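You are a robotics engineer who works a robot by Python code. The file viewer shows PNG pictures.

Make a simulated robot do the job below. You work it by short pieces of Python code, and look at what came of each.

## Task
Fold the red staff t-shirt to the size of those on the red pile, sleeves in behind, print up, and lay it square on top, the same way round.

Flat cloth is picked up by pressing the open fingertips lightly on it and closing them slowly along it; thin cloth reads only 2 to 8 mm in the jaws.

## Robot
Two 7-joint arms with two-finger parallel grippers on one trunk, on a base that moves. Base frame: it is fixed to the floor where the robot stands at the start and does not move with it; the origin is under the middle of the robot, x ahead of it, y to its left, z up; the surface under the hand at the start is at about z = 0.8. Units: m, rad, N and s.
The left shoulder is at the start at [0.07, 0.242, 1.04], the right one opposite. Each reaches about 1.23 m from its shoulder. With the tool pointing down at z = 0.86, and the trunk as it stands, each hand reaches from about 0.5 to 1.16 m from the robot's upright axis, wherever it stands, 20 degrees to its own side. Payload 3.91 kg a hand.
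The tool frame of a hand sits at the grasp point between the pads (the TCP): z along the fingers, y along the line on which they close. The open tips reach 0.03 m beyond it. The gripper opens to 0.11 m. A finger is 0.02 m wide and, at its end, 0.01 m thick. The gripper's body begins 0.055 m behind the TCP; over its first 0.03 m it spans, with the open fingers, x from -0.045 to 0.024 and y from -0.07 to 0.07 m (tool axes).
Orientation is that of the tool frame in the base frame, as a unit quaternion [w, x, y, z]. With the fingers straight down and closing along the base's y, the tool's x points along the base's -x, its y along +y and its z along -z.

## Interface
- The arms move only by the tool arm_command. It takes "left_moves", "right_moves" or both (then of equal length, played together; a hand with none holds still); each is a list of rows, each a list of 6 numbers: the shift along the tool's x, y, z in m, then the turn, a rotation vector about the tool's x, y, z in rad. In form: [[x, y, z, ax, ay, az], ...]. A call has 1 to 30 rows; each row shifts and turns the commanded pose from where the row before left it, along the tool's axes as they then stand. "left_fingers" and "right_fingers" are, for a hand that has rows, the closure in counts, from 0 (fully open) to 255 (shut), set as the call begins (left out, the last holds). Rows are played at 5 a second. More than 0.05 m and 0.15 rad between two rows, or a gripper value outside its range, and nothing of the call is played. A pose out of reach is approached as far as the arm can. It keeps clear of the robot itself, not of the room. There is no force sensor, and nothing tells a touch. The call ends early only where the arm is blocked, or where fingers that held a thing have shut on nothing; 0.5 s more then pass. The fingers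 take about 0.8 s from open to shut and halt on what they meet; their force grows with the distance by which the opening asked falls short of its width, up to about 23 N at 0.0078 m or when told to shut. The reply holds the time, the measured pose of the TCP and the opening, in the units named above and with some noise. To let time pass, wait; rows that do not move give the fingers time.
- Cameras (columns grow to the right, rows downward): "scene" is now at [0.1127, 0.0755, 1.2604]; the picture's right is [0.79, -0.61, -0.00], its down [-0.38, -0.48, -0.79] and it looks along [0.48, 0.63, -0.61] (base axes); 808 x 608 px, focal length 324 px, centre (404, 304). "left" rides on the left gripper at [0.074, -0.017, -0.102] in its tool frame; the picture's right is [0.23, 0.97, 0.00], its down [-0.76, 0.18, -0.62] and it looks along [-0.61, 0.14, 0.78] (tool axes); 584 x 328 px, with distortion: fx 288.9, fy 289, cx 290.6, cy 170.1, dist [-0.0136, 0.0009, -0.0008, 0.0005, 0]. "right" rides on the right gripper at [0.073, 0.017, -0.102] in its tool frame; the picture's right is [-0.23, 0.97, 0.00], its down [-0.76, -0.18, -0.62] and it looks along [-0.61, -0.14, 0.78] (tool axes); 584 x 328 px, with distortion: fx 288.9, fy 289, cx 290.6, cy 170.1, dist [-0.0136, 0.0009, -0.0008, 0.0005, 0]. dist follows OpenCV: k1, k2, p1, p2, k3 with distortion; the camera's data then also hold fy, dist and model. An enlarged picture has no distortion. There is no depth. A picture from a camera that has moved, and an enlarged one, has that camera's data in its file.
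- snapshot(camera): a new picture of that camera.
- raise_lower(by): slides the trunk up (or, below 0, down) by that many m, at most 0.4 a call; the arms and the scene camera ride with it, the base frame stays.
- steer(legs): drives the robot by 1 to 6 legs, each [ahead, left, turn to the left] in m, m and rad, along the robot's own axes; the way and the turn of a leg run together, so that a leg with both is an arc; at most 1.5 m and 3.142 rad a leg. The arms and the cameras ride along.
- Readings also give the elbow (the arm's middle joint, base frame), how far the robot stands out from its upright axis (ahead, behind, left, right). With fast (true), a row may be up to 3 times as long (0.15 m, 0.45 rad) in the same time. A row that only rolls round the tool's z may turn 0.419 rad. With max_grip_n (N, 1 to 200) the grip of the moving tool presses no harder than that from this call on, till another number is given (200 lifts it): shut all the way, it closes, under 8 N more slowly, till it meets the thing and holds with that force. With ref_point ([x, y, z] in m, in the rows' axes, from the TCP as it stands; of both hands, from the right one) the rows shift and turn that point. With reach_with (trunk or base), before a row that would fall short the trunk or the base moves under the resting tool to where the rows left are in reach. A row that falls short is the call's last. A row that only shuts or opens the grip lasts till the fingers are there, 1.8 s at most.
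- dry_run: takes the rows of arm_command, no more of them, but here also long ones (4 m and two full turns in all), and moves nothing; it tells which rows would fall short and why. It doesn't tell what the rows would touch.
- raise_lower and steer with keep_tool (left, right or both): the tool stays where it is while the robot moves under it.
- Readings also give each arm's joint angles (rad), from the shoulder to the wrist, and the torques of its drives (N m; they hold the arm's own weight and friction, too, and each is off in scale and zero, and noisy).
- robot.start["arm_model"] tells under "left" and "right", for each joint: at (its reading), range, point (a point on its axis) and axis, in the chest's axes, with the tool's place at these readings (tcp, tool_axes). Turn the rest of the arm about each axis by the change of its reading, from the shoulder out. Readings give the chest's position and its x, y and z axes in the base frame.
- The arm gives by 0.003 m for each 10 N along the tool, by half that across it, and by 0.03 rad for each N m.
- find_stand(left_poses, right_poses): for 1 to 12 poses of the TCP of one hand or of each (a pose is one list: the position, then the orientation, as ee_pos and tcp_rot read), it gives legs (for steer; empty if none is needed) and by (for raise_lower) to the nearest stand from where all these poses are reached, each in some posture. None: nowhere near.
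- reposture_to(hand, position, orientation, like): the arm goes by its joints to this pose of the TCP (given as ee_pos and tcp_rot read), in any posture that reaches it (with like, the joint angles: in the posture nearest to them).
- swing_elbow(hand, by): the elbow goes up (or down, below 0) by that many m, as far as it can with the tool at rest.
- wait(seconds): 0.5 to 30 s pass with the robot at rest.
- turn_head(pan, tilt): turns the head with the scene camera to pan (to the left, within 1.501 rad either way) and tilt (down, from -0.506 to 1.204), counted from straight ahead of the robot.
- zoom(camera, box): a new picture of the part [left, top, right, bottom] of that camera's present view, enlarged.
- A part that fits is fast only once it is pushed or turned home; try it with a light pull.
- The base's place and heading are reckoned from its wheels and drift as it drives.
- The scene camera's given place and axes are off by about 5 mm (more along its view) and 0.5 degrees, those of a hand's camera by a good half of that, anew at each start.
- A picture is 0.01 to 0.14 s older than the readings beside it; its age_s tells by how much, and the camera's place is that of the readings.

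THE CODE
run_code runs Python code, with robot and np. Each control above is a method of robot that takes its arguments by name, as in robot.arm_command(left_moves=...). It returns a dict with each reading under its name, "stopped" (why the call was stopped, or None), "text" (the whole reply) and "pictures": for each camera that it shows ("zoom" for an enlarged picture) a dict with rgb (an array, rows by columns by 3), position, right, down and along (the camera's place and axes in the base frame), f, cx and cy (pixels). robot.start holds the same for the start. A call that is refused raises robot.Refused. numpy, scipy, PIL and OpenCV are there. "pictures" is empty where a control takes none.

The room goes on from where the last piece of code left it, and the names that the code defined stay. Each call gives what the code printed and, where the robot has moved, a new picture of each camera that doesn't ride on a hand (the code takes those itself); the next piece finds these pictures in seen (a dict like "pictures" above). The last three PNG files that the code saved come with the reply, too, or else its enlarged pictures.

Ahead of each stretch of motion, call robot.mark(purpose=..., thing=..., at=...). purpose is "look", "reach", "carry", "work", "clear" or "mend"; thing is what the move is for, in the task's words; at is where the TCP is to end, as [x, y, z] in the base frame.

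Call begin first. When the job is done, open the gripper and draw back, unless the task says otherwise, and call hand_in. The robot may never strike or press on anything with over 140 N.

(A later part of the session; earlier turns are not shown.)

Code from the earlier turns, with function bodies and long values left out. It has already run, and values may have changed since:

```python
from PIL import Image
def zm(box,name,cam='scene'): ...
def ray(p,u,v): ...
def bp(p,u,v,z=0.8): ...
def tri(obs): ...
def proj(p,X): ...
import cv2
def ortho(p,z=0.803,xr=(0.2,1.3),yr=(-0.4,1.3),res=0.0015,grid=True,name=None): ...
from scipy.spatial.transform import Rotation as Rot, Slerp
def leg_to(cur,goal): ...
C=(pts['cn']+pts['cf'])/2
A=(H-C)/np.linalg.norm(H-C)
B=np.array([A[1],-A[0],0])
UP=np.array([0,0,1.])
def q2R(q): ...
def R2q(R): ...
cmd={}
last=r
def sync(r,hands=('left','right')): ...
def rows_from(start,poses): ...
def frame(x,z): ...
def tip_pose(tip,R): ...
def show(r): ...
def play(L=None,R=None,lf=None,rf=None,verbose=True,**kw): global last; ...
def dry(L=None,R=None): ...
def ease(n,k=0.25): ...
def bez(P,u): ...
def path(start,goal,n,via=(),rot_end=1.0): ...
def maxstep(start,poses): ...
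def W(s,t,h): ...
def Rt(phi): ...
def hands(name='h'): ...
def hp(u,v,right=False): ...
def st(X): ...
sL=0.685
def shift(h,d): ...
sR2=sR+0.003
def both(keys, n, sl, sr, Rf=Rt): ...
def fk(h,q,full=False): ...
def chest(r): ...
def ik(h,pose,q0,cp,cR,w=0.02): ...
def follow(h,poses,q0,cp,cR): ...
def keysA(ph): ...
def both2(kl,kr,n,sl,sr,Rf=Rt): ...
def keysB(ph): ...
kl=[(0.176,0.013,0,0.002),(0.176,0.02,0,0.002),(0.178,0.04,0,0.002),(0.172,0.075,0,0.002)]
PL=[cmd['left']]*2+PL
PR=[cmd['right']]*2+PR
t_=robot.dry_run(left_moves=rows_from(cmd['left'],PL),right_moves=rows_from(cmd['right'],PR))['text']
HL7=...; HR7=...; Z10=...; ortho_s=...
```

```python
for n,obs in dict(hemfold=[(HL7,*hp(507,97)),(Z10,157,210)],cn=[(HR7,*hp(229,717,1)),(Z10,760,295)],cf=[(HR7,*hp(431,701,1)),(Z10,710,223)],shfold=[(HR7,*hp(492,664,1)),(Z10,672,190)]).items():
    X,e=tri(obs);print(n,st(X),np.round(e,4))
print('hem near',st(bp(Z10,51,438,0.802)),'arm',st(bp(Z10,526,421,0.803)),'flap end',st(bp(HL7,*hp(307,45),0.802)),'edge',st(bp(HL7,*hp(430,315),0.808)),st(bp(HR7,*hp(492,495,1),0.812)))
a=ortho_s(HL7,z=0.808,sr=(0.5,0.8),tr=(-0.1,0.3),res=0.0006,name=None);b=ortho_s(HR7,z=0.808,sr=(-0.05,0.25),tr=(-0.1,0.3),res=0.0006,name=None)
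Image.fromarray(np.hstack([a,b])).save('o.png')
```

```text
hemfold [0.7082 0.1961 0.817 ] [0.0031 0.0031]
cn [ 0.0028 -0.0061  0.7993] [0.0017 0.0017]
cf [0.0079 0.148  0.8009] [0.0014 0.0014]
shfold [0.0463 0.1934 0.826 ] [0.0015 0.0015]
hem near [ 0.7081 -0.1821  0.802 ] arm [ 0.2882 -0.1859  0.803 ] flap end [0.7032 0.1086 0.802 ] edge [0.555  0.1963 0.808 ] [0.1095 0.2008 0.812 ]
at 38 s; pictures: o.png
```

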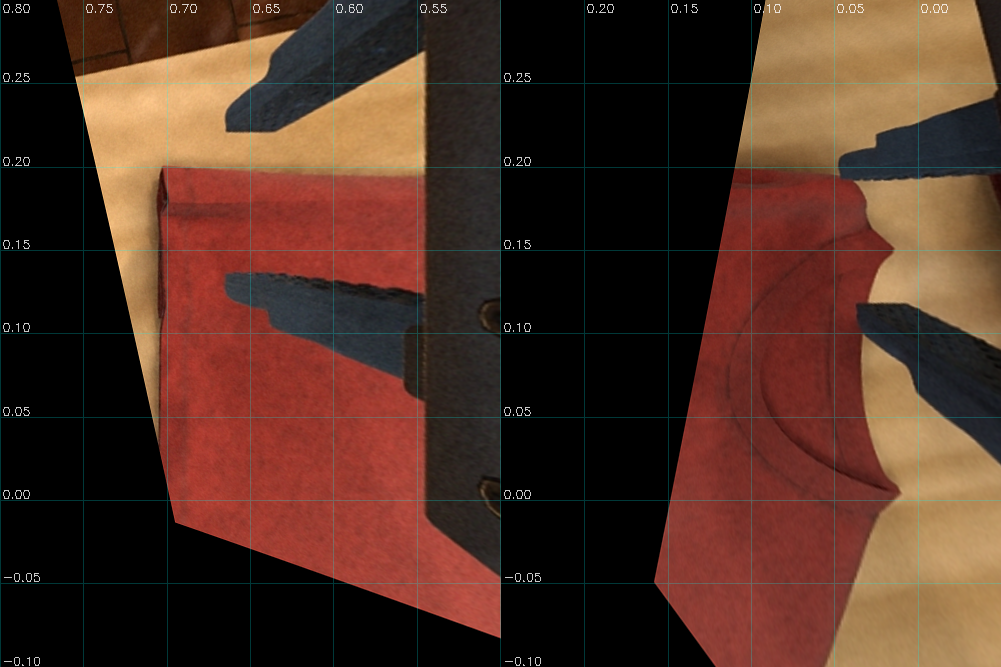

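```python
sync(last)
sL,sR2,tN=0.682,0.074,-0.077
gl=tip_pose(W(sL,tN,0.007),Rt(0)); gr=tip_pose(W(sR2,tN,0.007),Rt(0))
PL=path(cmd['left'],gl,13,via=[gl[0]+[0,0,0.075]],rot_end=0.7); PR=path(cmd['right'],gr,13,via=[gr[0]+[0,0,0.075]],rot_end=0.7)
print(maxstep(cmd['left'],PL),maxstep(cmd['right'],PR))
robot.mark(purpose='reach',thing='red staff t-shirt (near fold line, hem and shoulder)',at=[float(v) for v in tip_pose(W(sR2,tN,0),Rt(0))[0]])
r=play(PL,PR,lf=100,rf=100)
sync(last)
gl=tip_pose(W(sL,tN,-0.0003),Rt(0)); gr=tip_pose(W(sR2,tN,-0.0003),Rt(0))
r=play(path(cmd['left'],gl,3),path(cmd['right'],gr,3))
HL8,HR8=hands()
```

```text
(np.float64(0.026), np.float64(0.001)) (np.float64(0.0278), np.float64(0.033))
t 41.3 stopped None
left [0.5984 0.9809 0.8364] tip [0.5984 0.9809 0.8064] w 0.0673 err mm [ 1.3  0.1 -0.6] rot [-0.002  0.001 -0.004]
   q [-0.883, 2.274, 0.677, 2.042, 1.827, -1.094, -0.649] tau [41.57, 14.91, 13.46, -4.06, 0.04, -0.09, 0.08] elbow [0.222, 1.24, 1.251]
right [0.7353 0.3898 0.8352] tip [0.7355 0.3898 0.8052] w 0.067 err mm [ 0.8  1.3 -1.8] rot [ 0.001 -0.006 -0.001]
   q [1.805, 1.04, -1.871, 2.039, -1.522, 1.422, -0.599] tau [36.51, -8.97, 20.44, 0.68, 0.06, -0.57, -0.23] elbow [0.511, -0.059, 1.099]
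t 42.3 stopped None
left [0.597  0.9808 0.8323] tip [0.597  0.9807 0.8023] w 0.0672 err mm [-0.1 -0.   2.6] rot [-0.003 -0.     0.005]
   q [-0.887, 2.276, 0.672, 2.044, 1.82, -1.087, -0.637] tau [35.77, 15.43, 10.0, -2.24, 0.51, -0.27, 0.04] elbow [0.223, 1.24, 1.25]
right [0.7347 0.3893 0.8323] tip [0.7347 0.3894 0.8023] w 0.067 err mm [0.2 0.8 2.6] rot [ 0.003  0.    -0.001]
   q [1.798, 1.04, -1.871, 2.035, -1.52, 1.422, -0.602] tau [32.69, -10.15, 17.65, 1.38, 0.16, -0.35, -0.08] elbow [0.511, -0.059, 1.098]
at 42 s; pictures: scene, h.png
```

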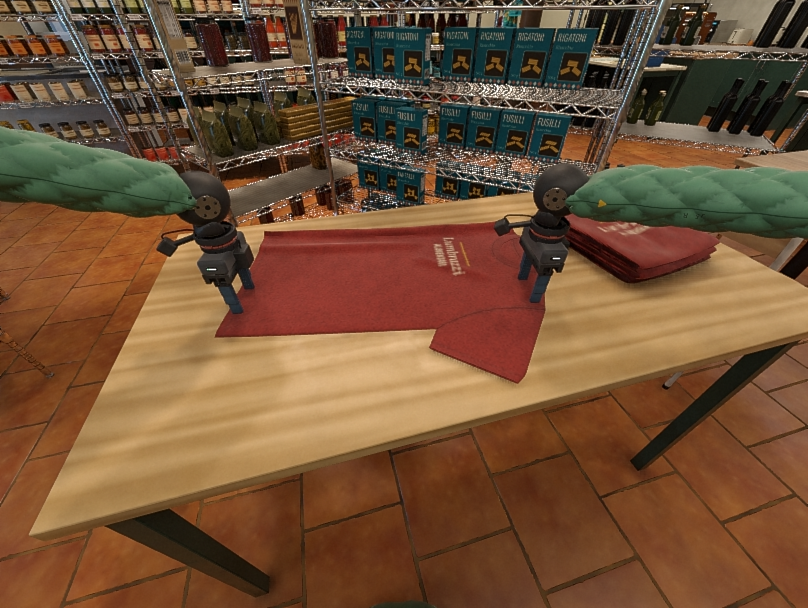

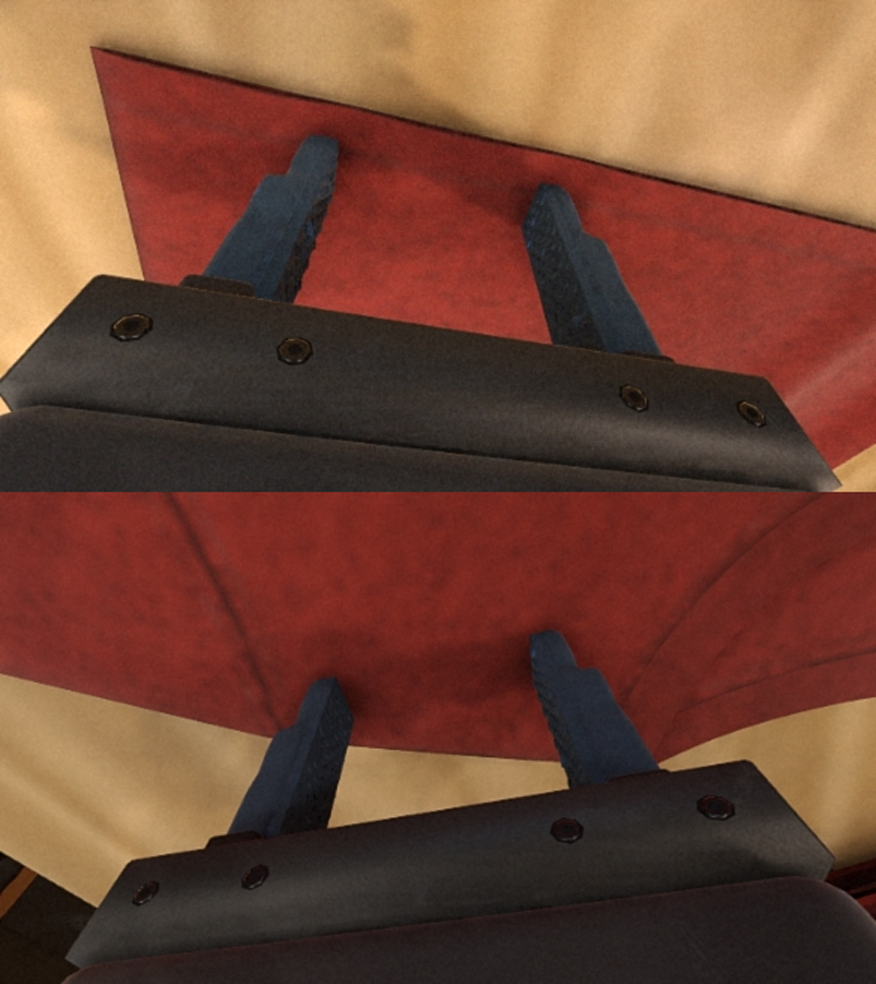

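```python
robot.mark(purpose='work',thing='red staff t-shirt (pinch the near fold line)',at=[float(v) for v in cmd['right'][0]+0.03*B])
prev=100
for c in (124,148,172,196,220,255):
    d=(min(c,241)-prev)/255*0.11/2*B; prev=c
    r=play([shift('left',d-[0,0,0.0003*(c==124)])],[shift('right',d-[0,0,0.0003*(c==124)])],lf=c,rf=c,verbose=False)
show(r)
HL8,HR8=hands()
z=zm([220,50,360,150],'z',cam='left')
print(st(cmd['left'][0]),st(cmd['right'][0]))
```

```text
t 47.5 stopped None
left [0.6265 0.987  0.8324] tip [0.6264 0.9872 0.8024] w 0.0046 err mm [-0.2 -0.7  3. ] rot [0.005 0.003 0.   ]
   q [-0.916, 2.313, 0.688, 1.97, 1.85, -1.091, -0.681] tau [38.08, 14.23, 10.39, -4.54, -0.32, 0.26, 0.11] elbow [0.243, 1.23, 1.25]
right [0.7642 0.396  0.8325] tip [0.7642 0.3963 0.8025] w 0.0046 err mm [0.1 0.6 3.1] rot [ 0.008  0.001 -0.007]
   q [1.796, 1.004, -1.874, 1.962, -1.504, 1.408, -0.635] tau [34.78, -8.99, 18.56, 0.15, -0.21, -0.55, -0.18] elbow [0.524, -0.045, 1.101]
[ 0.682  -0.0466  0.8294] [ 0.074  -0.0466  0.8294]
at 48 s; pictures: scene, h.png, z.png
```

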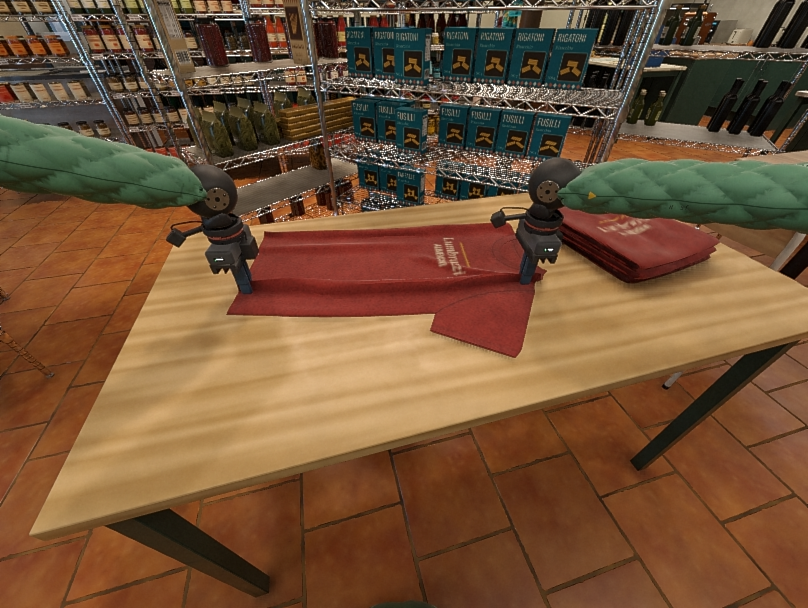

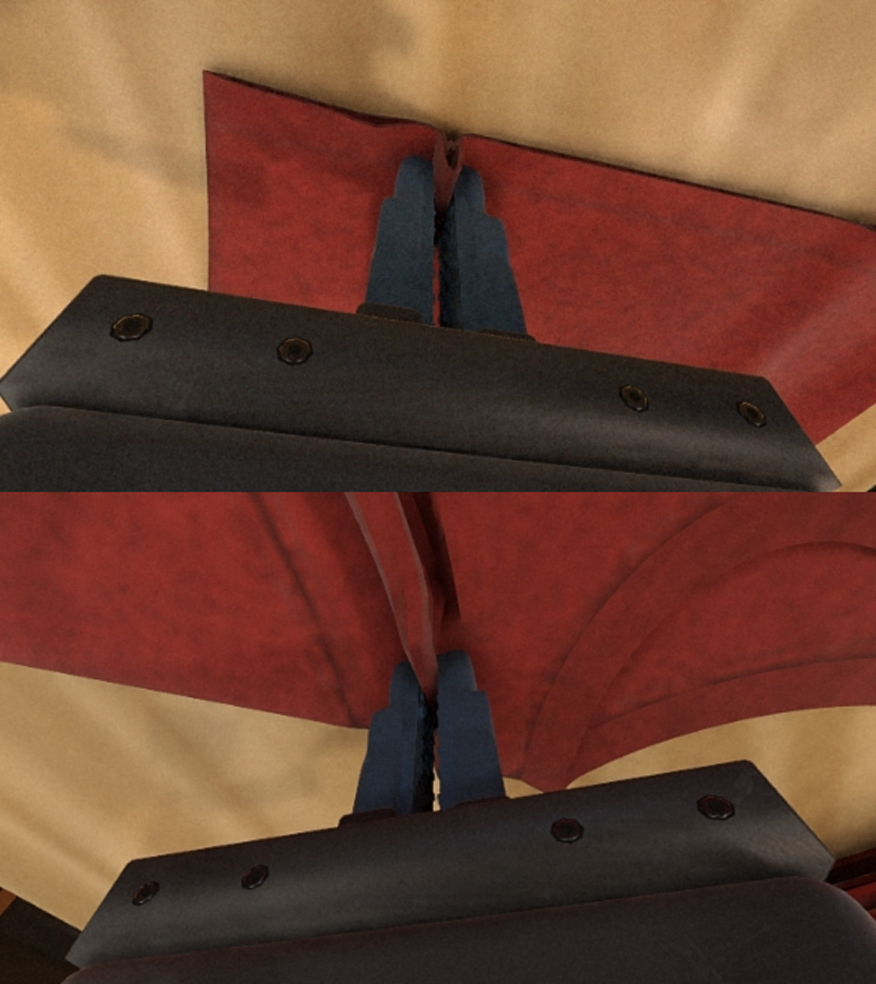

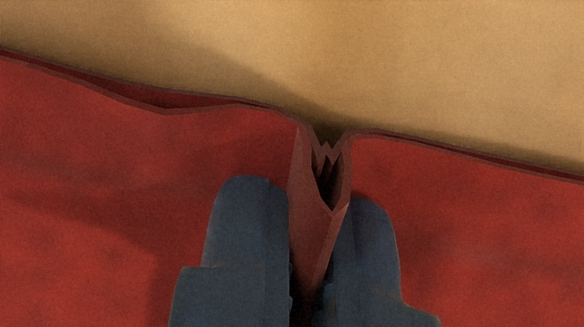

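```python
PL,PR=both([(-0.0466,-0.0006,0,0),(-0.034,0.04,0,0.001),(0.055,0.135,0,0.002),(0.172,0.238,0,0.002)],20,sL,sR2)
print(maxstep(cmd['left'],PL))
robot.mark(purpose='work',thing='red staff t-shirt (fold the near side and sleeve in behind)',at=[float(v) for v in tip_pose(W(sR2,-0.05,0.018),Rt(0.6))[0]])
r=play(PL,PR)
HL9,HR9=hands()
Z11=zm([190,90,570,330],'z')
```

```text
(np.float64(0.0209), np.float64(0.0))
t 52.0 stopped None
left [0.8383 1.0397 1.0676] tip [0.8383 1.0398 1.0376] w 0.0046 err mm [-0.9  0.7 -0.4] rot [ 0.004 -0.001  0.   ]
   q [-0.962, 2.543, 0.946, 1.283, 2.103, -1.485, -1.058] tau [55.07, 9.06, 12.79, -8.54, -0.22, -0.09, 0.08] elbow [0.336, 1.145, 1.287]
right [0.9784 0.4418 1.0678] tip [0.9784 0.4421 1.0378] w 0.0046 err mm [ 0.9 -1.  -0.2] rot [ 0.008  0.001 -0.007]
   q [1.943, 0.668, -1.763, 1.265, -1.306, 1.684, -0.986] tau [51.91, -9.97, 19.98, -1.94, -0.11, -0.41, -0.12] elbow [0.597, 0.105, 1.196]
at 53 s; pictures: scene, h.png, z.png
```

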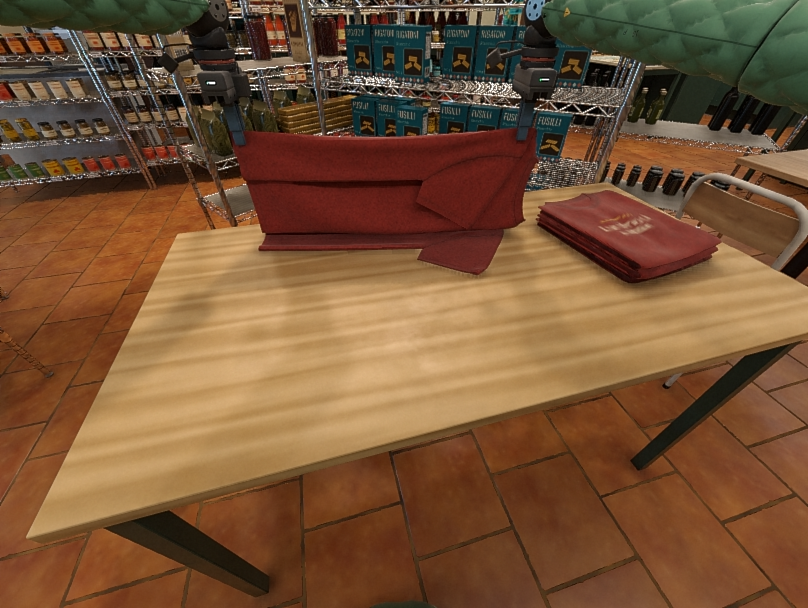

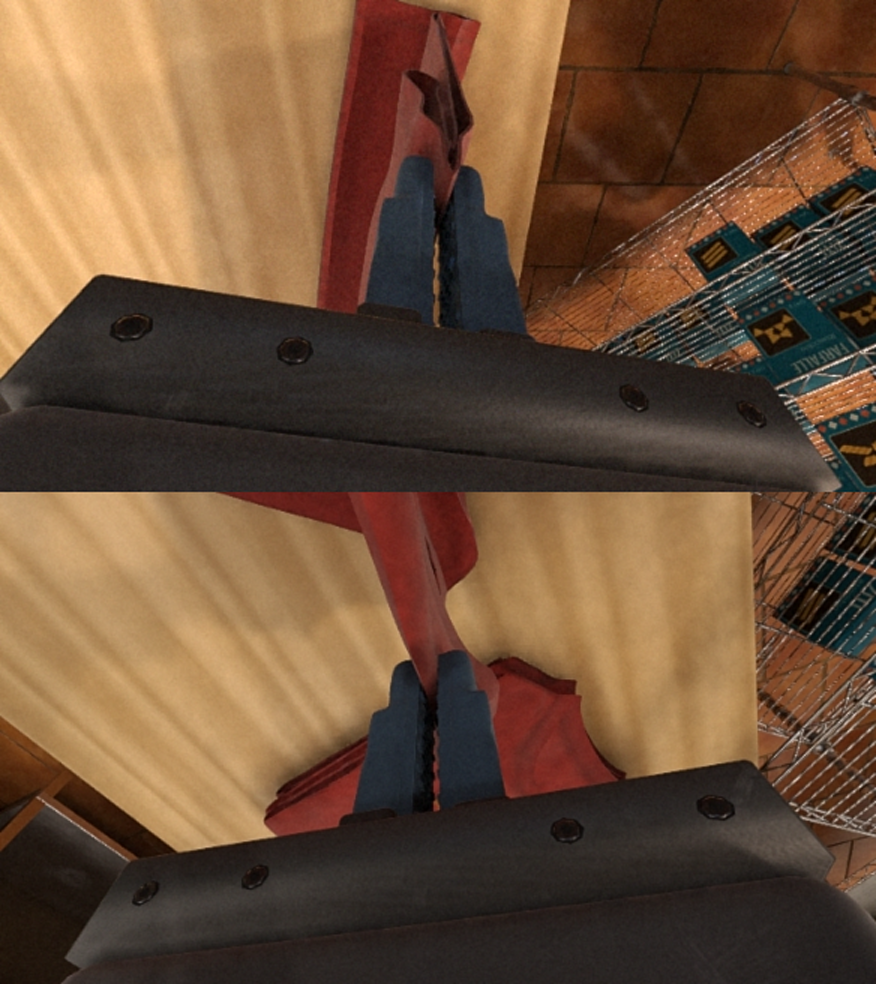

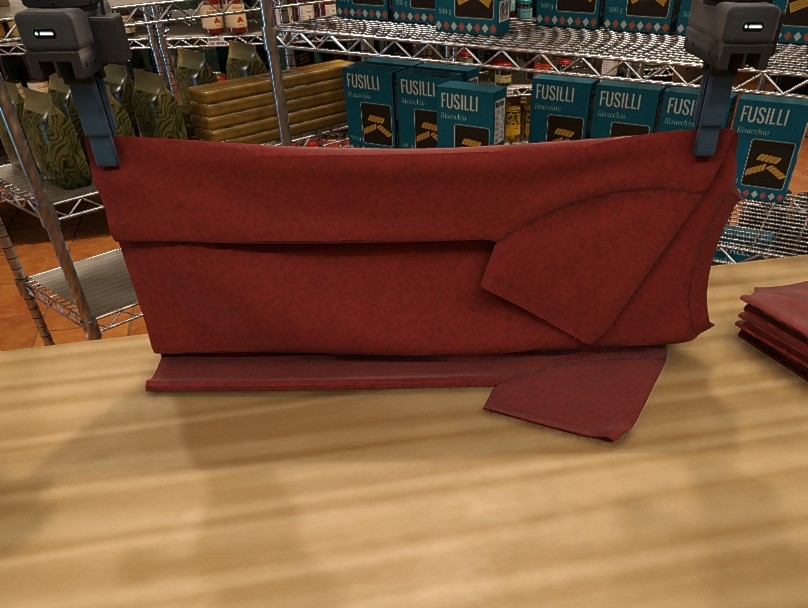

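```python
PL,PR=both([(0.172,0.238,0,0.002),(0.142,0.205,0.1,0.002),(0.068,0.133,0.3,0.003),(0.003,0.068,0.5,0.003),(-0.03,0.034,0.6,0.003),(-0.047,0.018,0.65,0.003)],24,sL,sR2)
t_=robot.dry_run(left_moves=rows_from(cmd['left'],PL),right_moves=rows_from(cmd['right'],PR))['text'];print(t_)
if 'every row' in t_:
    r=play(PL,PR)
    HL10,HR10=hands()
    Z12=zm([190,150,570,400],'z'); ortho_s(Z12,z=0.81,tr=(-0.2,0.3));
```

```text
every row is in reach
t 58.3 stopped None
left [0.6082 0.9864 0.8415] tip [0.6258 0.9906 0.8176] w 0.0046 err mm [ 0.2 -0.  -0.4] rot [0.005 0.003 0.001]
   q [-0.869, 2.15, 0.635, 2.271, 0.909, -0.92, -0.066] tau [35.89, 17.32, 13.3, -2.15, -0.47, -0.2, 0.05] elbow [0.17, 1.272, 1.221]
right [0.7469 0.3883 0.8421] tip [0.7646 0.3925 0.8182] w 0.0042 err mm [0.2 0.  0.2] rot [ 0.006 -0.    -0.   ]
   q [1.78, 1.166, -1.906, 2.264, -2.232, 1.141, -0.297] tau [30.18, -9.16, 20.11, 1.75, -0.55, -0.4, -0.1] elbow [0.463, -0.106, 1.08]
at 59 s; pictures: scene, h.png, z.png, o.png
```

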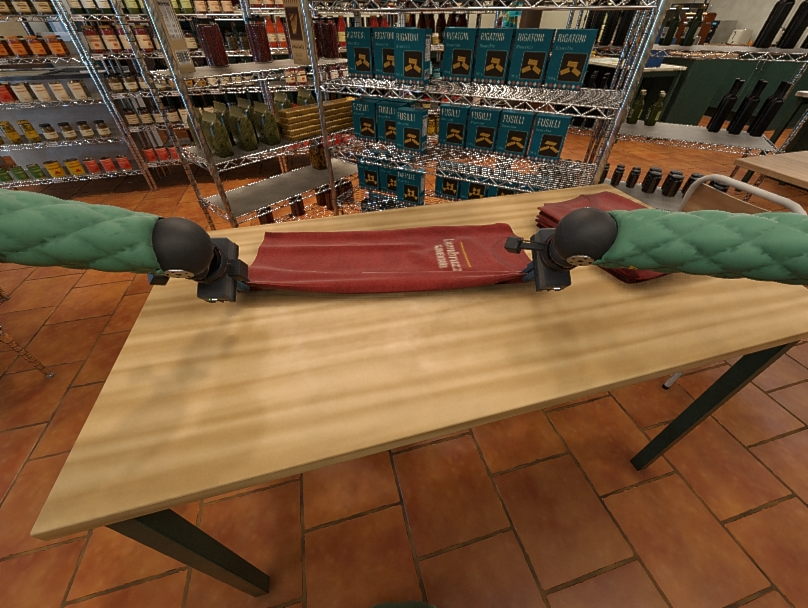

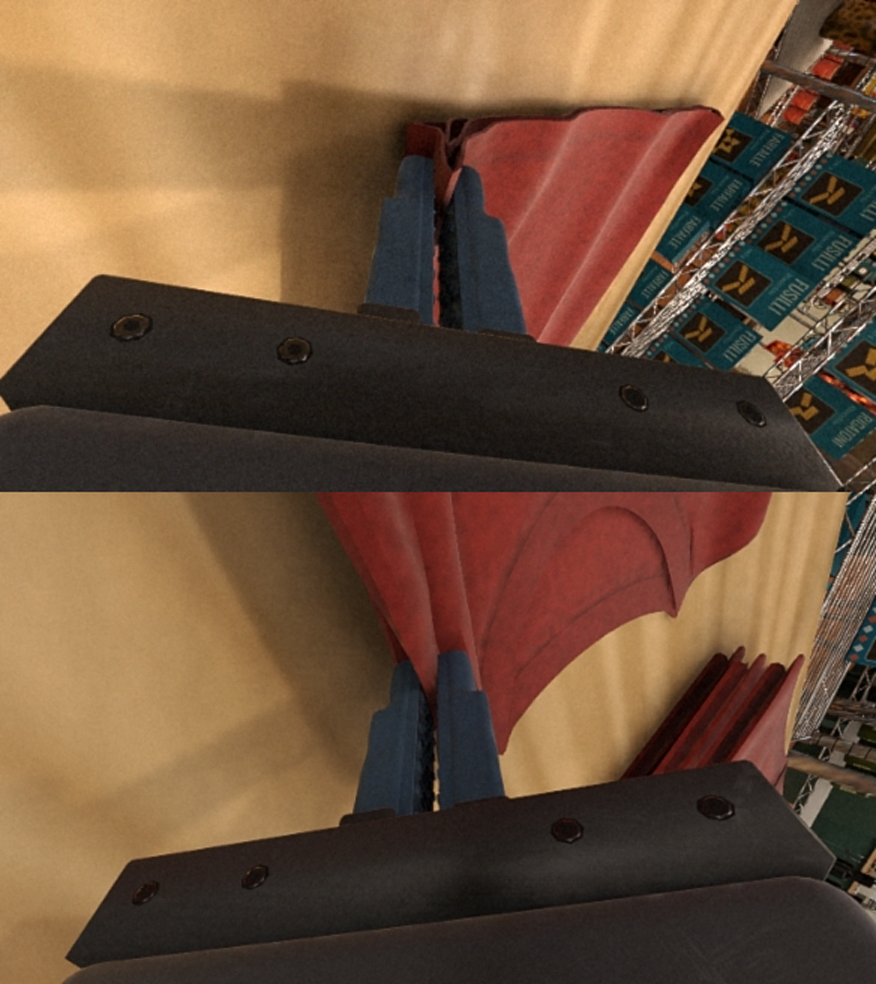

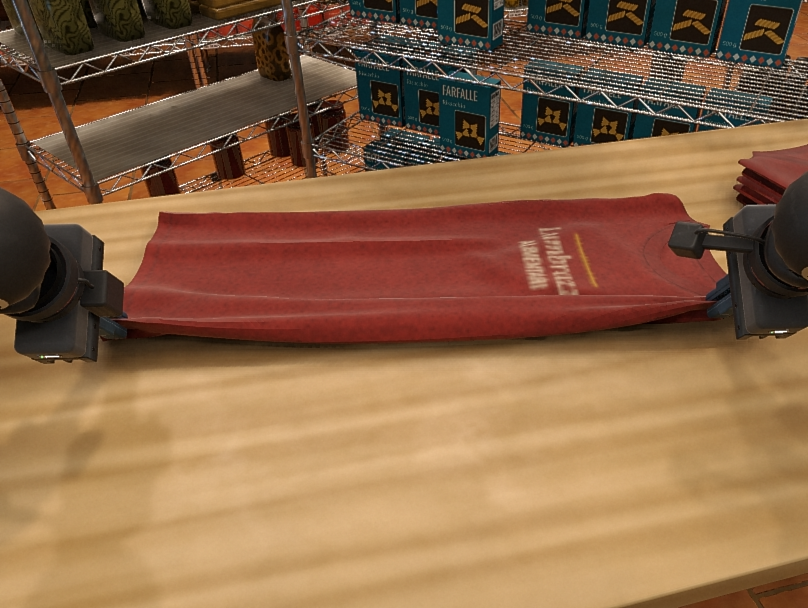

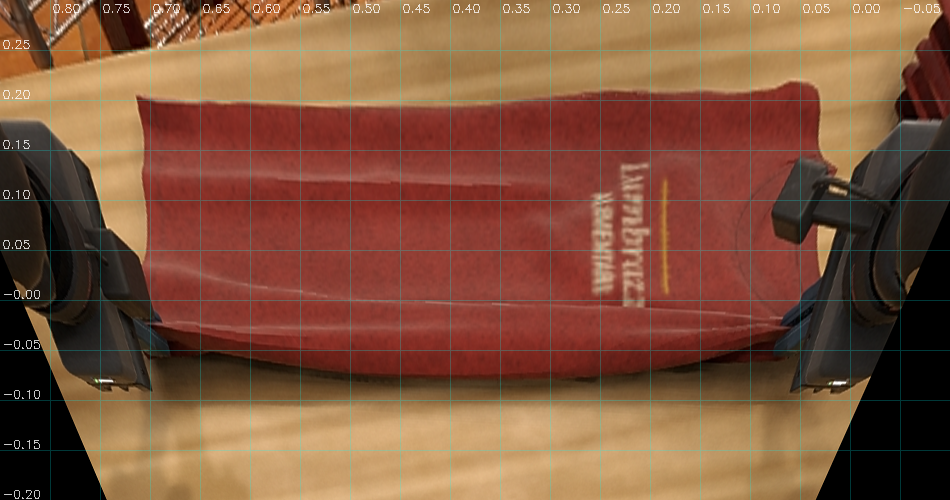

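```python
PL,PR=both([(-0.047,0.018,0.65,0.003),(-0.058,0.023,0.65,0.003),(-0.09,0.036,0.6,0.003),(-0.108,0.075,0.35,0.003),(-0.10,0.15,0,0.003)],12,sL,sR2)
up=lambda h,d:(cmd[h][0]+[0,0,d],cmd[h][1])
PL=[up('left',0.002),up('left',0.003)]+PL;PR=[up('right',0.002),up('right',0.003)]+PR
PL[2]=(PL[2][0]+[0,0,0.002],PL[2][1]);PR[2]=(PR[2][0]+[0,0,0.002],PR[2][1])
print(maxstep(cmd['left'],PL))
t_=robot.dry_run(left_moves=rows_from(cmd['left'],PL),right_moves=rows_from(cmd['right'],PR))['text'];print(t_)
if 'every row' in t_:
    robot.mark(purpose='clear',thing='red staff t-shirt (let go of the near fold)',at=[float(v) for v in PR[-1][0]])
    r=play(PL,PR,lf=185,rf=185)
    HL11,HR11=hands()
    Z13=zm([220,170,570,340],'z'); ortho_s(Z13,z=0.81,tr=(-0.2,0.3));
```

```text
(np.float64(0.0194), np.float64(0.101))
every row is in reach
t 61.8 stopped None
left [0.5739 0.9777 0.9793] tip [0.5738 0.9779 0.9493] w 0.0305 err mm [-0.1 -0.8 -0.7] rot [0.005 0.003 0.003]
   q [-0.661, 2.241, 0.71, 2.066, 1.995, -1.279, -0.695] tau [36.51, 19.47, 13.95, -6.35, -0.06, 0.0, 0.06] elbow [0.158, 1.237, 1.3041]
right [0.7133 0.3798 0.98  ] tip [0.7131 0.38   0.95  ] w 0.0302 err mm [ 0.6 -0.6 -0. ] rot [0.007 0.005 0.   ]
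   q [1.972, 1.068, -1.782, 2.053, -1.335, 1.602, -0.606] tau [35.65, -13.91, 20.77, -1.9, 0.1, -0.37, -0.16] elbow [0.487, -0.073, 1.148]
at 62 s; pictures: scene, h.png, z.png, o.png
```

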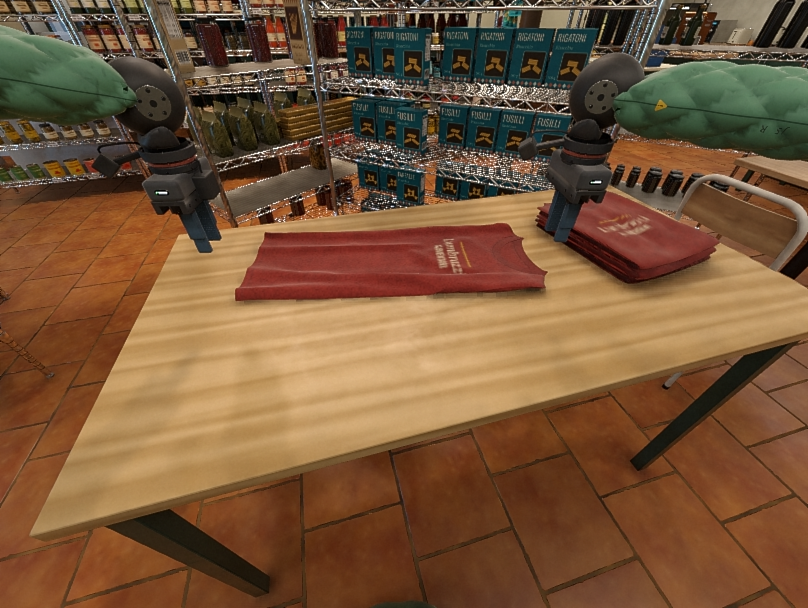

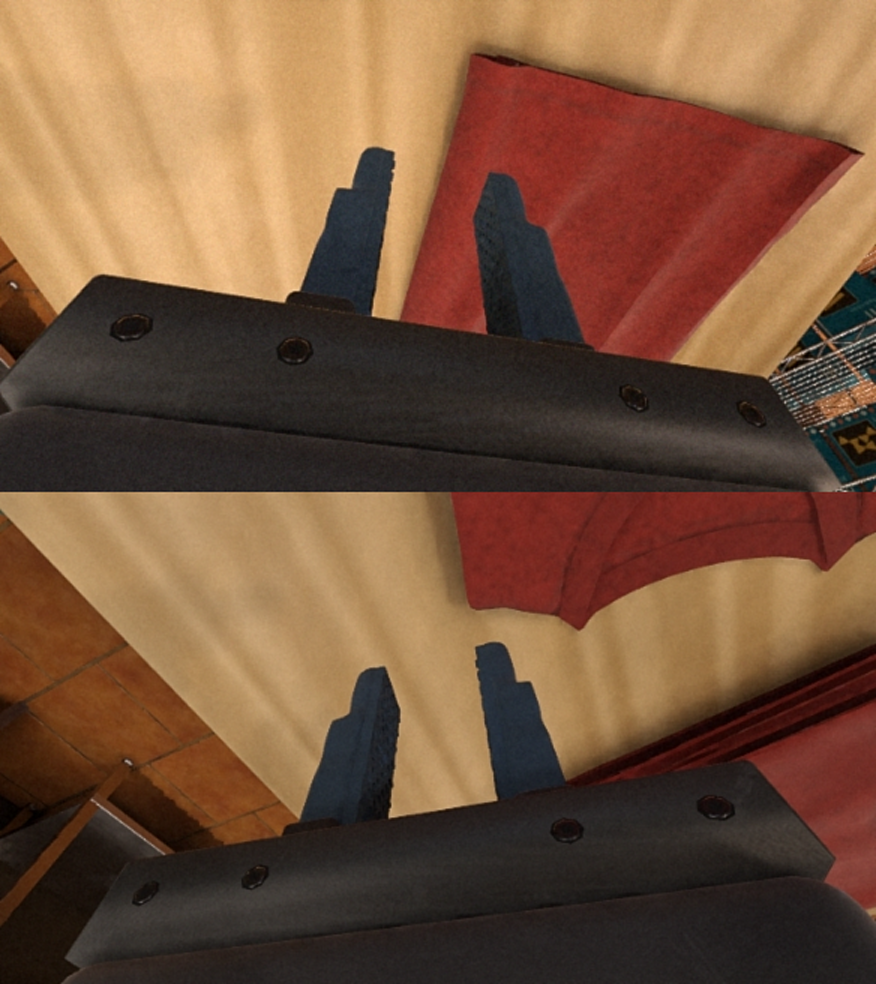

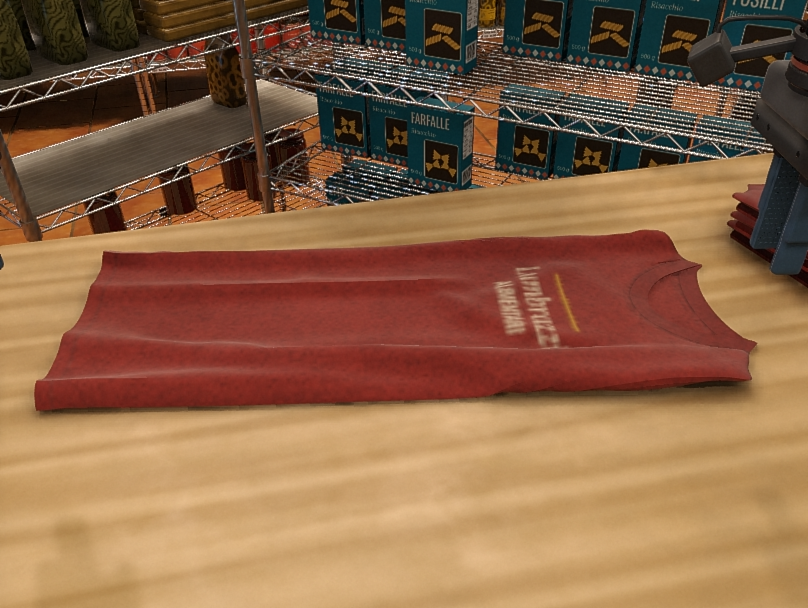

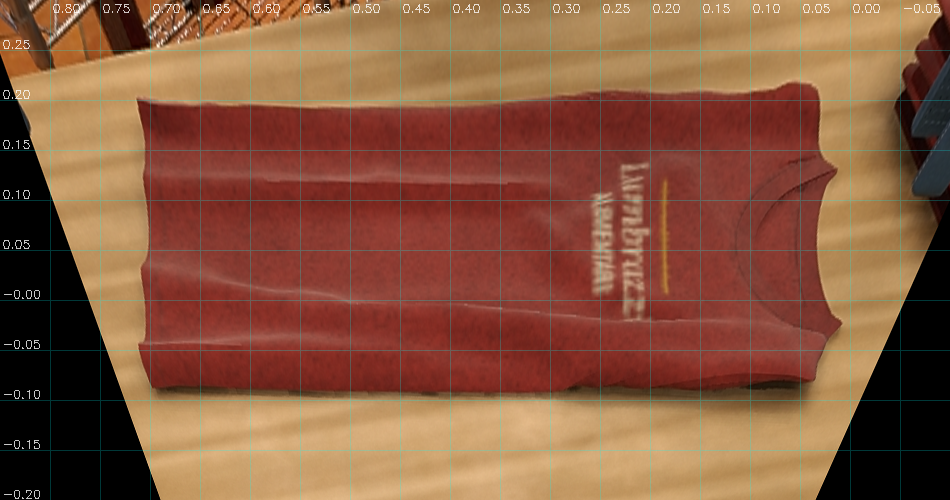

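```python
for n,obs in dict(hemfar=[(HL11,*hp(863,153)),(Z13,103,252)],hemnear=[(HL11,*hp(472,55)),(Z13,36,395)],cn=[(HR11,*hp(581,630,1)),(Z13,757,344)],cf=[(HR11,*hp(827,571,1)),(Z13,701,265)],shn=[(HR11,*hp(470,608,1)),(Z13,751,379)]).items():
    X,e=tri(obs);print(n,st(X),np.round(e,4))
print('near mid',st(bp(Z13,430,398,0.803)),'far mid',st(bp(Z13,420,246,0.812)),st(bp(HL11,*hp(680,350),0.808)),st(bp(HL11,*hp(402,315),0.808)))
a=ortho_s(HL11,z=0.81,sr=(0.45,0.8),tr=(-0.15,0.25),res=0.0007,name=None);b=ortho_s(HR11,z=0.81,sr=(-0.05,0.25),tr=(-0.15,0.25),res=0.0007,name=None)
Image.fromarray(np.hstack([a,b])).save('o.png')
cp,cR=chest(last)
Rg=frame(B,-UP)
gl=tip_pose(W(0.376,0.143,0.0),Rg);gr=tip_pose(W(0.376,-0.037,0.0),Rg)
sync(last)
print('same branch L',follow('left',path(cmd['left'],gl,10),last['left_joint angles'],cp,cR))
print('R',follow('right',path(cmd['right'],gr,10),last['right_joint angles'],cp,cR))
for q0 in ([1.9,0.7,-1.8,1.5,1.7,-1.4,-2.0],[1.9,0.7,1.8,1.5,1.7,-1.4,-2.0],[1.9,0.7,-1.8,1.5,-1.4,1.4,1.0],[1.9,0.7,1.8,1.5,-1.4,1.4,1.0]):
    q,e,er=ik('left',gl,np.array(q0),cp,cR);P,T,ax,pt=fk('left',q,True);print(q.round(2),round(e,4),round(er,3),'elbow',(cp+cR@pt[3]).round(2))
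```

```text
hemfar [0.7042 0.179  0.8216] [0.0007 0.0007]
hemnear [ 0.6991 -0.0818  0.8205] [0.0034 0.0034]
cn [ 0.0044 -0.0156  0.8024] [0.0015 0.0015]
cf [0.0138 0.1306 0.8093] [0.0005 0.0005]
shn [ 0.0415 -0.0859  0.815 ] [0.0012 0.0012]
near mid [ 0.3411 -0.0822  0.803 ] far mid [0.3365 0.1884 0.812 ] [0.4875 0.19   0.808 ] [ 0.4746 -0.083   0.808 ]
same branch L (array([-1.13192   ,  2.54563   ,  1.00155298,  1.74098248,  1.87214687,
       -0.96900558, -2.14196408]), np.float64(0.14064257288193305))
R (array([ 1.80222246,  0.46635047, -1.8944427 ,  1.82325325, -1.4226048 ,
        1.31506563,  1.29801953]), np.float64(2.2667681280114168e-06))
[ 1.7   0.34 -1.82  1.33  1.74 -1.4  -2.17] 0.0 0.0 elbow [0.49 1.04 1.1 ]
[ 1.79 -0.38  2.55  0.6   0.74  1.53  0.01] 0.1177 0.243 elbow [0.55 0.72 1.12]
[ 1.71  0.33 -1.84  1.33 -1.39  1.39  0.97] 0.0 0.0 elbow [0.49 1.04 1.1 ]
[ 1.79 -0.38  2.55  0.6   0.74  1.54  0.01] 0.1177 0.243 elbow [0.55 0.72 1.12]
at 62 s; pictures: o.png
```

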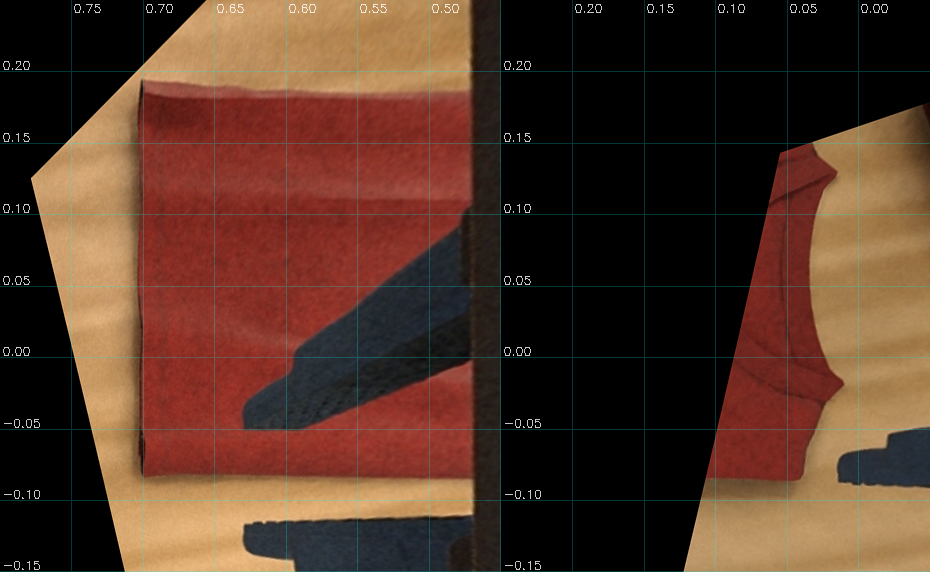

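```python
F0=np.array([0.858,0.049,0]);Pd=np.array([0.832,0.555,0]);Pd/=np.linalg.norm(Pd);Ql=np.array([-Pd[1],Pd[0],0])
def Rp(phi,x=None): return frame(Ql,-UP*np.cos(phi)+Pd*np.sin(phi))
def Wp(u,v,z): p=F0+u*Pd+v*Ql; return np.array([p[0],p[1],z])
qL0,_,_=ik('left',gl,np.array([1.9,0.7,-1.8,1.5,1.7,-1.4,-2.0]),cp,cR);qR0,_=follow('right',path(cmd['right'],gr,10),last['right_joint angles'],cp,cR)
for dz in (0,0.15):
    c1=cp+[0,0,dz]
    tl=tip_pose(W(0.376,0.143,0.42),Rg);tr_=tip_pose(W(0.376,-0.037,0.42),Rg)
    qL,e1=follow('left',path(gl,tl,6),qL0,c1,cR);qR,e2=follow('right',path(gr,tr_,6),qR0,c1,cR)
    print('dz',dz,'lift',qL.round(2),round(e1,4),qR.round(2),round(e2,4))
    for stn in [(0.22,-0.05,0.35),(0.28,-0.2,0.5)]:
        c2=np.array([stn[0],stn[1],c1[2]]);R2=Rot.from_rotvec([0,0,stn[2]]).as_matrix()
        for h,q,v in (('left',qL,0.09),('right',qR,-0.09)):
            P,T=fk(h,q);s0=(c2+R2@P,Rot.from_matrix(R2@T));g1=tip_pose(Wp(0.345,v,1.2),Rp(0));g2=tip_pose(Wp(0.03,v,0.88),Rp(0.8));g3=tip_pose(Wp(-0.05,v,0.93),Rp(0.7))
            q1,e1=follow(h,path(s0,g1,6),q,c2,R2);q2,e2=follow(h,path(g1,g2,6),q1,c2,R2);q3,e3=follow(h,path(g2,g3,2),q2,c2,R2)
            print('  ',stn,h,q1.round(2),round(e1,3),q2.round(2),round(e2,3),round(e3,3))
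```

```text
dz 0 lift [ 2.06  0.22 -1.65  0.98  1.96 -1.85 -2.33] 0.0 [ 2.17  0.41 -1.64  1.53 -1.03  1.77  1.14] 0.0
   (0.22, -0.05, 0.35) left [ 2.08  0.19 -1.85  0.83  2.07 -1.78 -0.7 ] 0.0 [ 2.09  0.28 -2.08  2.23  1.08 -1.45  0.68] 0.0 0.0
   (0.22, -0.05, 0.35) right [ 1.97  0.2  -1.61  0.66 -1.36  1.9  -1.32] 0.0 [ 1.63  1.09 -1.66  2.36 -2.31  1.16 -0.37] 0.0 0.0
   (0.28, -0.2, 0.5) left [ 2.06  0.18 -1.84  0.77  2.04 -1.8  -0.9 ] 0.0 [ 2.01  0.52 -2.04  2.33  0.91 -1.42  0.45] 0.0 0.0
   (0.28, -0.2, 0.5) right [ 1.97  0.22 -1.61  0.73 -1.34  1.9  -1.12] 0.0 [ 1.69  0.91 -1.72  2.39 -2.36  1.38 -0.07] 0.0 0.008
dz 0.15 lift [ 1.94  0.3  -1.7   1.2   1.9  -1.68 -2.24] 0.0 [ 2.05  0.47 -1.71  1.71 -1.14  1.59  1.21] 0.0
   (0.22, -0.05, 0.35) left [ 1.97  0.28 -1.89  1.07  2.01 -1.59 -0.6 ] 0.0 [ 1.84  0.23 -2.18  2.18  0.83 -1.49  0.79] 0.0 0.0
   (0.22, -0.05, 0.35) right [ 1.84  0.33 -1.66  0.94 -1.36  1.73 -1.19] 0.0 [ 1.4   1.06 -1.76  2.3  -2.64  1.06 -0.25] 0.0 0.0
   (0.28, -0.2, 0.5) left [ 1.96  0.28 -1.87  1.02  1.99 -1.61 -0.79] 0.0 [ 1.76  0.47 -2.14  2.27  0.63 -1.45  0.55] 0.0 0.0
   (0.28, -0.2, 0.5) right [ 1.85  0.33 -1.66  0.98 -1.35  1.73 -1.  ] 0.0 [ 1.47  0.88 -1.84  2.33 -2.68  1.31  0.03] 0.0 0.004
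at 62 s; pictures: none, as the robot has not moved
```

```python
sM=0.376; tFar=0.142; tNear=-0.038
pre=tip_pose(W(sM,tFar,0.13),Rg)
qpre,e,er=ik('left',pre,qL0,cp,cR);print(qpre.round(2),e)
robot.mark(purpose='reach',thing='red staff t-shirt (cross-fold line, both side edges)',at=[float(v) for v in tip_pose(W(sM,tFar,0.004),Rg)[0]])
try:
    last=robot.reposture_to(hand='left',position=[float(v) for v in pre[0]],orientation=[float(v) for v in R2q(Rg)],like=[float(v) for v in qpre])
    cmd['left']=pre; show(last); print(last['chest position'])
except robot.Refused as e: print('refused',e)
```

```text
[ 1.82  0.34 -1.76  1.31  1.82 -1.53 -2.19] 1.3573113324828773e-06
t 72.1 stopped None
left [0.8795 0.7324 0.9598] tip [0.8795 0.7323 0.9298] w 0.0305 err mm [-0.1  0.2 -0.2] rot [-0.002 -0.    -0.002]
   q [1.81, 0.351, -1.723, 1.335, 1.798, -1.548, -2.169] tau [60.11, 0.31, 15.99, -3.67, 0.07, -0.04, 0.08] elbow [0.476, 1.045, 1.158]
right [0.7133 0.3792 0.9797] tip [0.7132 0.3794 0.9497] w 0.0302 err mm [ 0.  -0.6 -0.3] rot [-0.001 -0.002 -0.   ]
   q [1.993, 1.066, -1.799, 2.059, -1.33, 1.595, -0.602] tau [34.18, -14.93, 20.4, -2.94, 0.14, -0.33, -0.11] elbow [0.485, -0.072, 1.152]
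[0.0101, 0.5335, 1.0393]
at 72 s; pictures: scene
```

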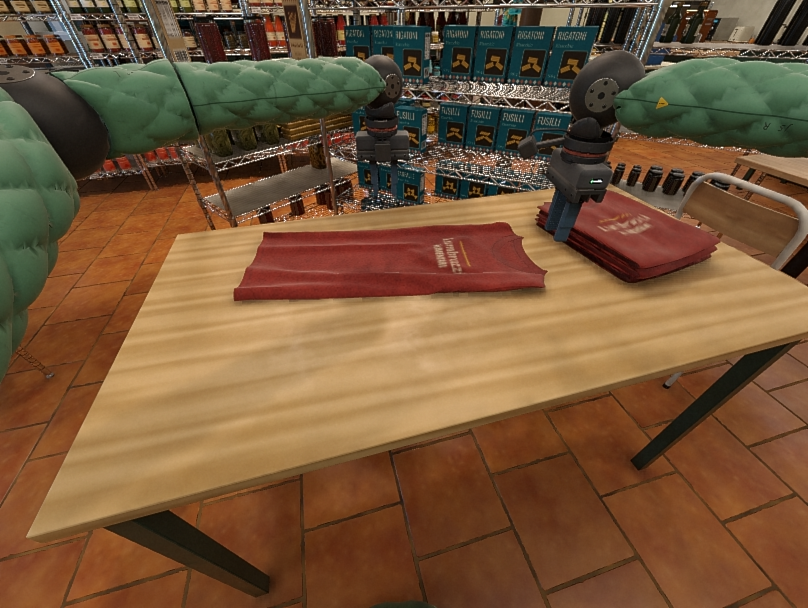

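```python
sync(last)
gl=tip_pose(W(sM,tFar,0.03),Rg);gr=tip_pose(W(sM,tNear,0.03),Rg)
PL=path(cmd['left'],gl,17);PR=path(cmd['right'],gr,17,via=[gr[0]+[0,0,0.1]-0.04*B],rot_end=0.88)
print(maxstep(cmd['right'],PR))
t_=robot.dry_run(left_moves=rows_from(cmd['left'],PL),right_moves=rows_from(cmd['right'],PR))['text'];print(t_)
if 'every row' in t_:
    r=play(PL,PR,lf=58,rf=58)
    HL12,HR12=hands()
    a=ortho_s(HL12,z=0.81,sr=(0.2,0.55),tr=(-0.15,0.25),res=0.0007,name=None);b=ortho_s(HR12,z=0.81,sr=(0.2,0.55),tr=(-0.15,0.25),res=0.0007,name=None)
    Image.fromarray(np.hstack([a,b])).save('o.png')
```

```text
(np.float64(0.0258), np.float64(0.128))
every row is in reach
t 75.9 stopped None
left [0.8794 0.7329 0.86  ] tip [0.8793 0.7329 0.83  ] w 0.0854 err mm [-0.2  0.7 -0. ] rot [-0.     0.002 -0.002]
   q [1.716, 0.353, -1.761, 1.361, 1.724, -1.457, -2.149] tau [60.91, 1.02, 15.66, -2.14, 0.0, -0.05, 0.08] elbow [0.483, 1.048, 1.108]
right [0.7054 0.6928 0.8602] tip [0.7055 0.6928 0.8302] w 0.0853 err mm [1.2 1.3 0.2] rot [-0.002 -0.004 -0.002]
   q [1.89, 0.469, -1.927, 1.852, -1.361, 1.299, 1.3] tau [48.02, -4.07, 20.74, -1.45, 0.02, -0.38, -0.09] elbow [0.633, 0.21, 1.185]
at 76 s; pictures: scene, h.png, o.png
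```

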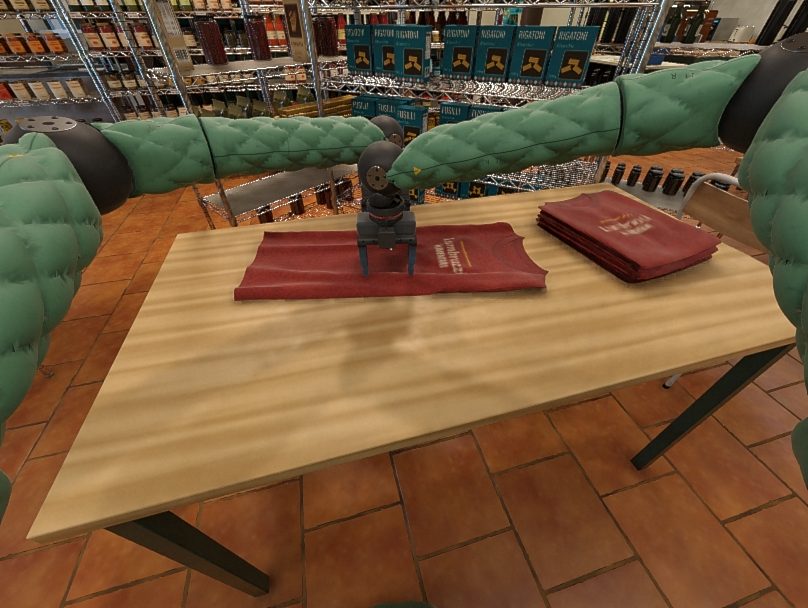

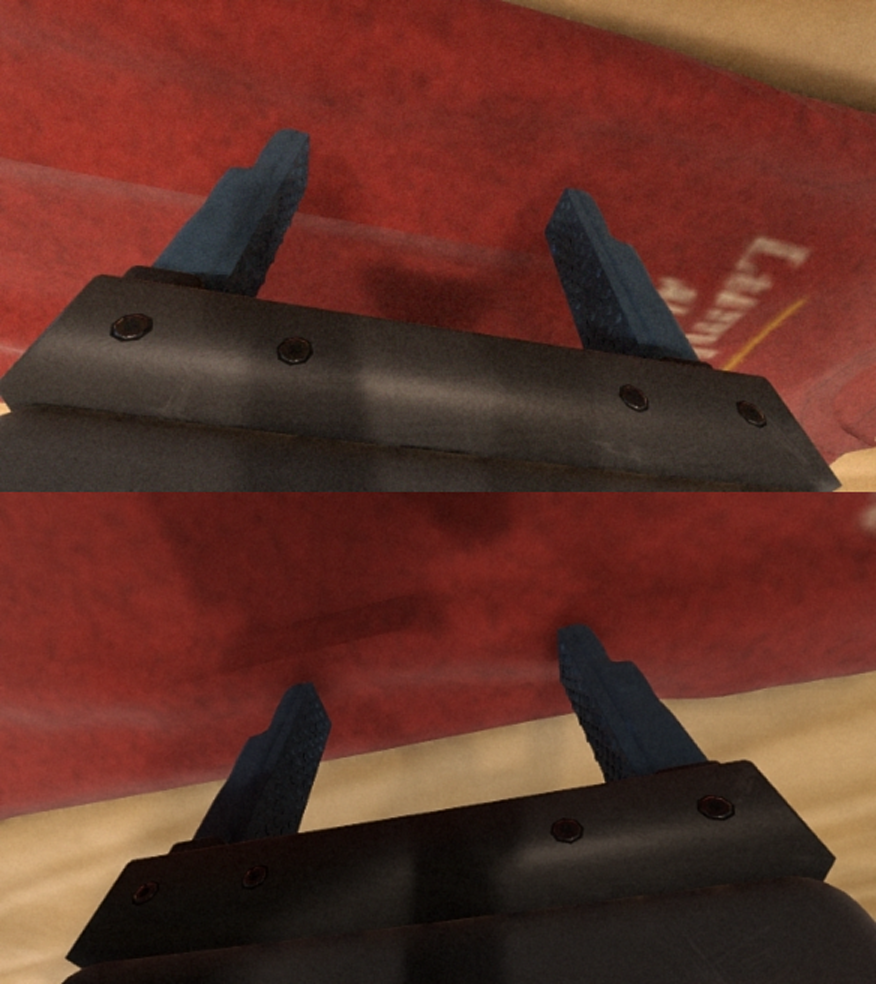

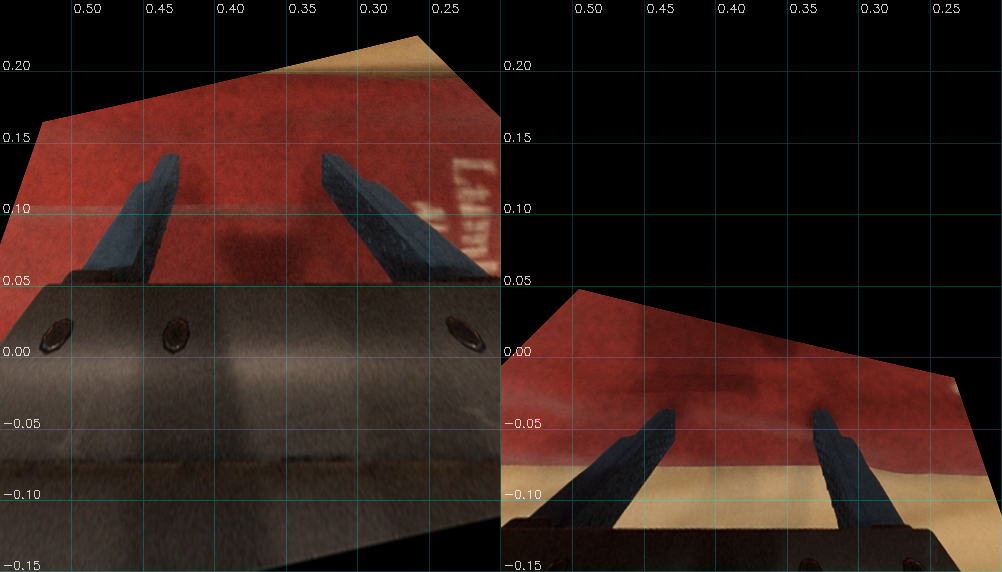

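```python
sync(last)
tFar,tNear=0.148,-0.032
gl=tip_pose(W(sM,tFar,0.0018),Rg);gr=tip_pose(W(sM,tNear,0.0018),Rg)
r=play(path(cmd['left'],gl,6),path(cmd['right'],gr,6))
HL13,HR13=hands()
```

```text
t 77.4 stopped None
left [0.8842 0.7333 0.8343] tip [0.8842 0.7332 0.8043] w 0.0854 err mm [-1.2 -0.3  2.5] rot [-0.002 -0.    -0.002]
   q [1.693, 0.344, -1.778, 1.342, 1.714, -1.429, -2.159] tau [55.53, 0.52, 12.92, -2.42, -0.18, 0.0, 0.06] elbow [0.487, 1.044, 1.096]
right [0.7093 0.6923 0.835 ] tip [0.7092 0.6922 0.805 ] w 0.0852 err mm [-0.8 -0.6  3.2] rot [-0.002  0.004 -0.002]
   q [1.859, 0.464, -1.939, 1.838, -1.384, 1.281, 1.293] tau [44.36, -5.03, 17.23, -2.29, -0.15, -0.48, -0.14] elbow [0.638, 0.213, 1.1689]
at 77 s; pictures: scene, h.png
```

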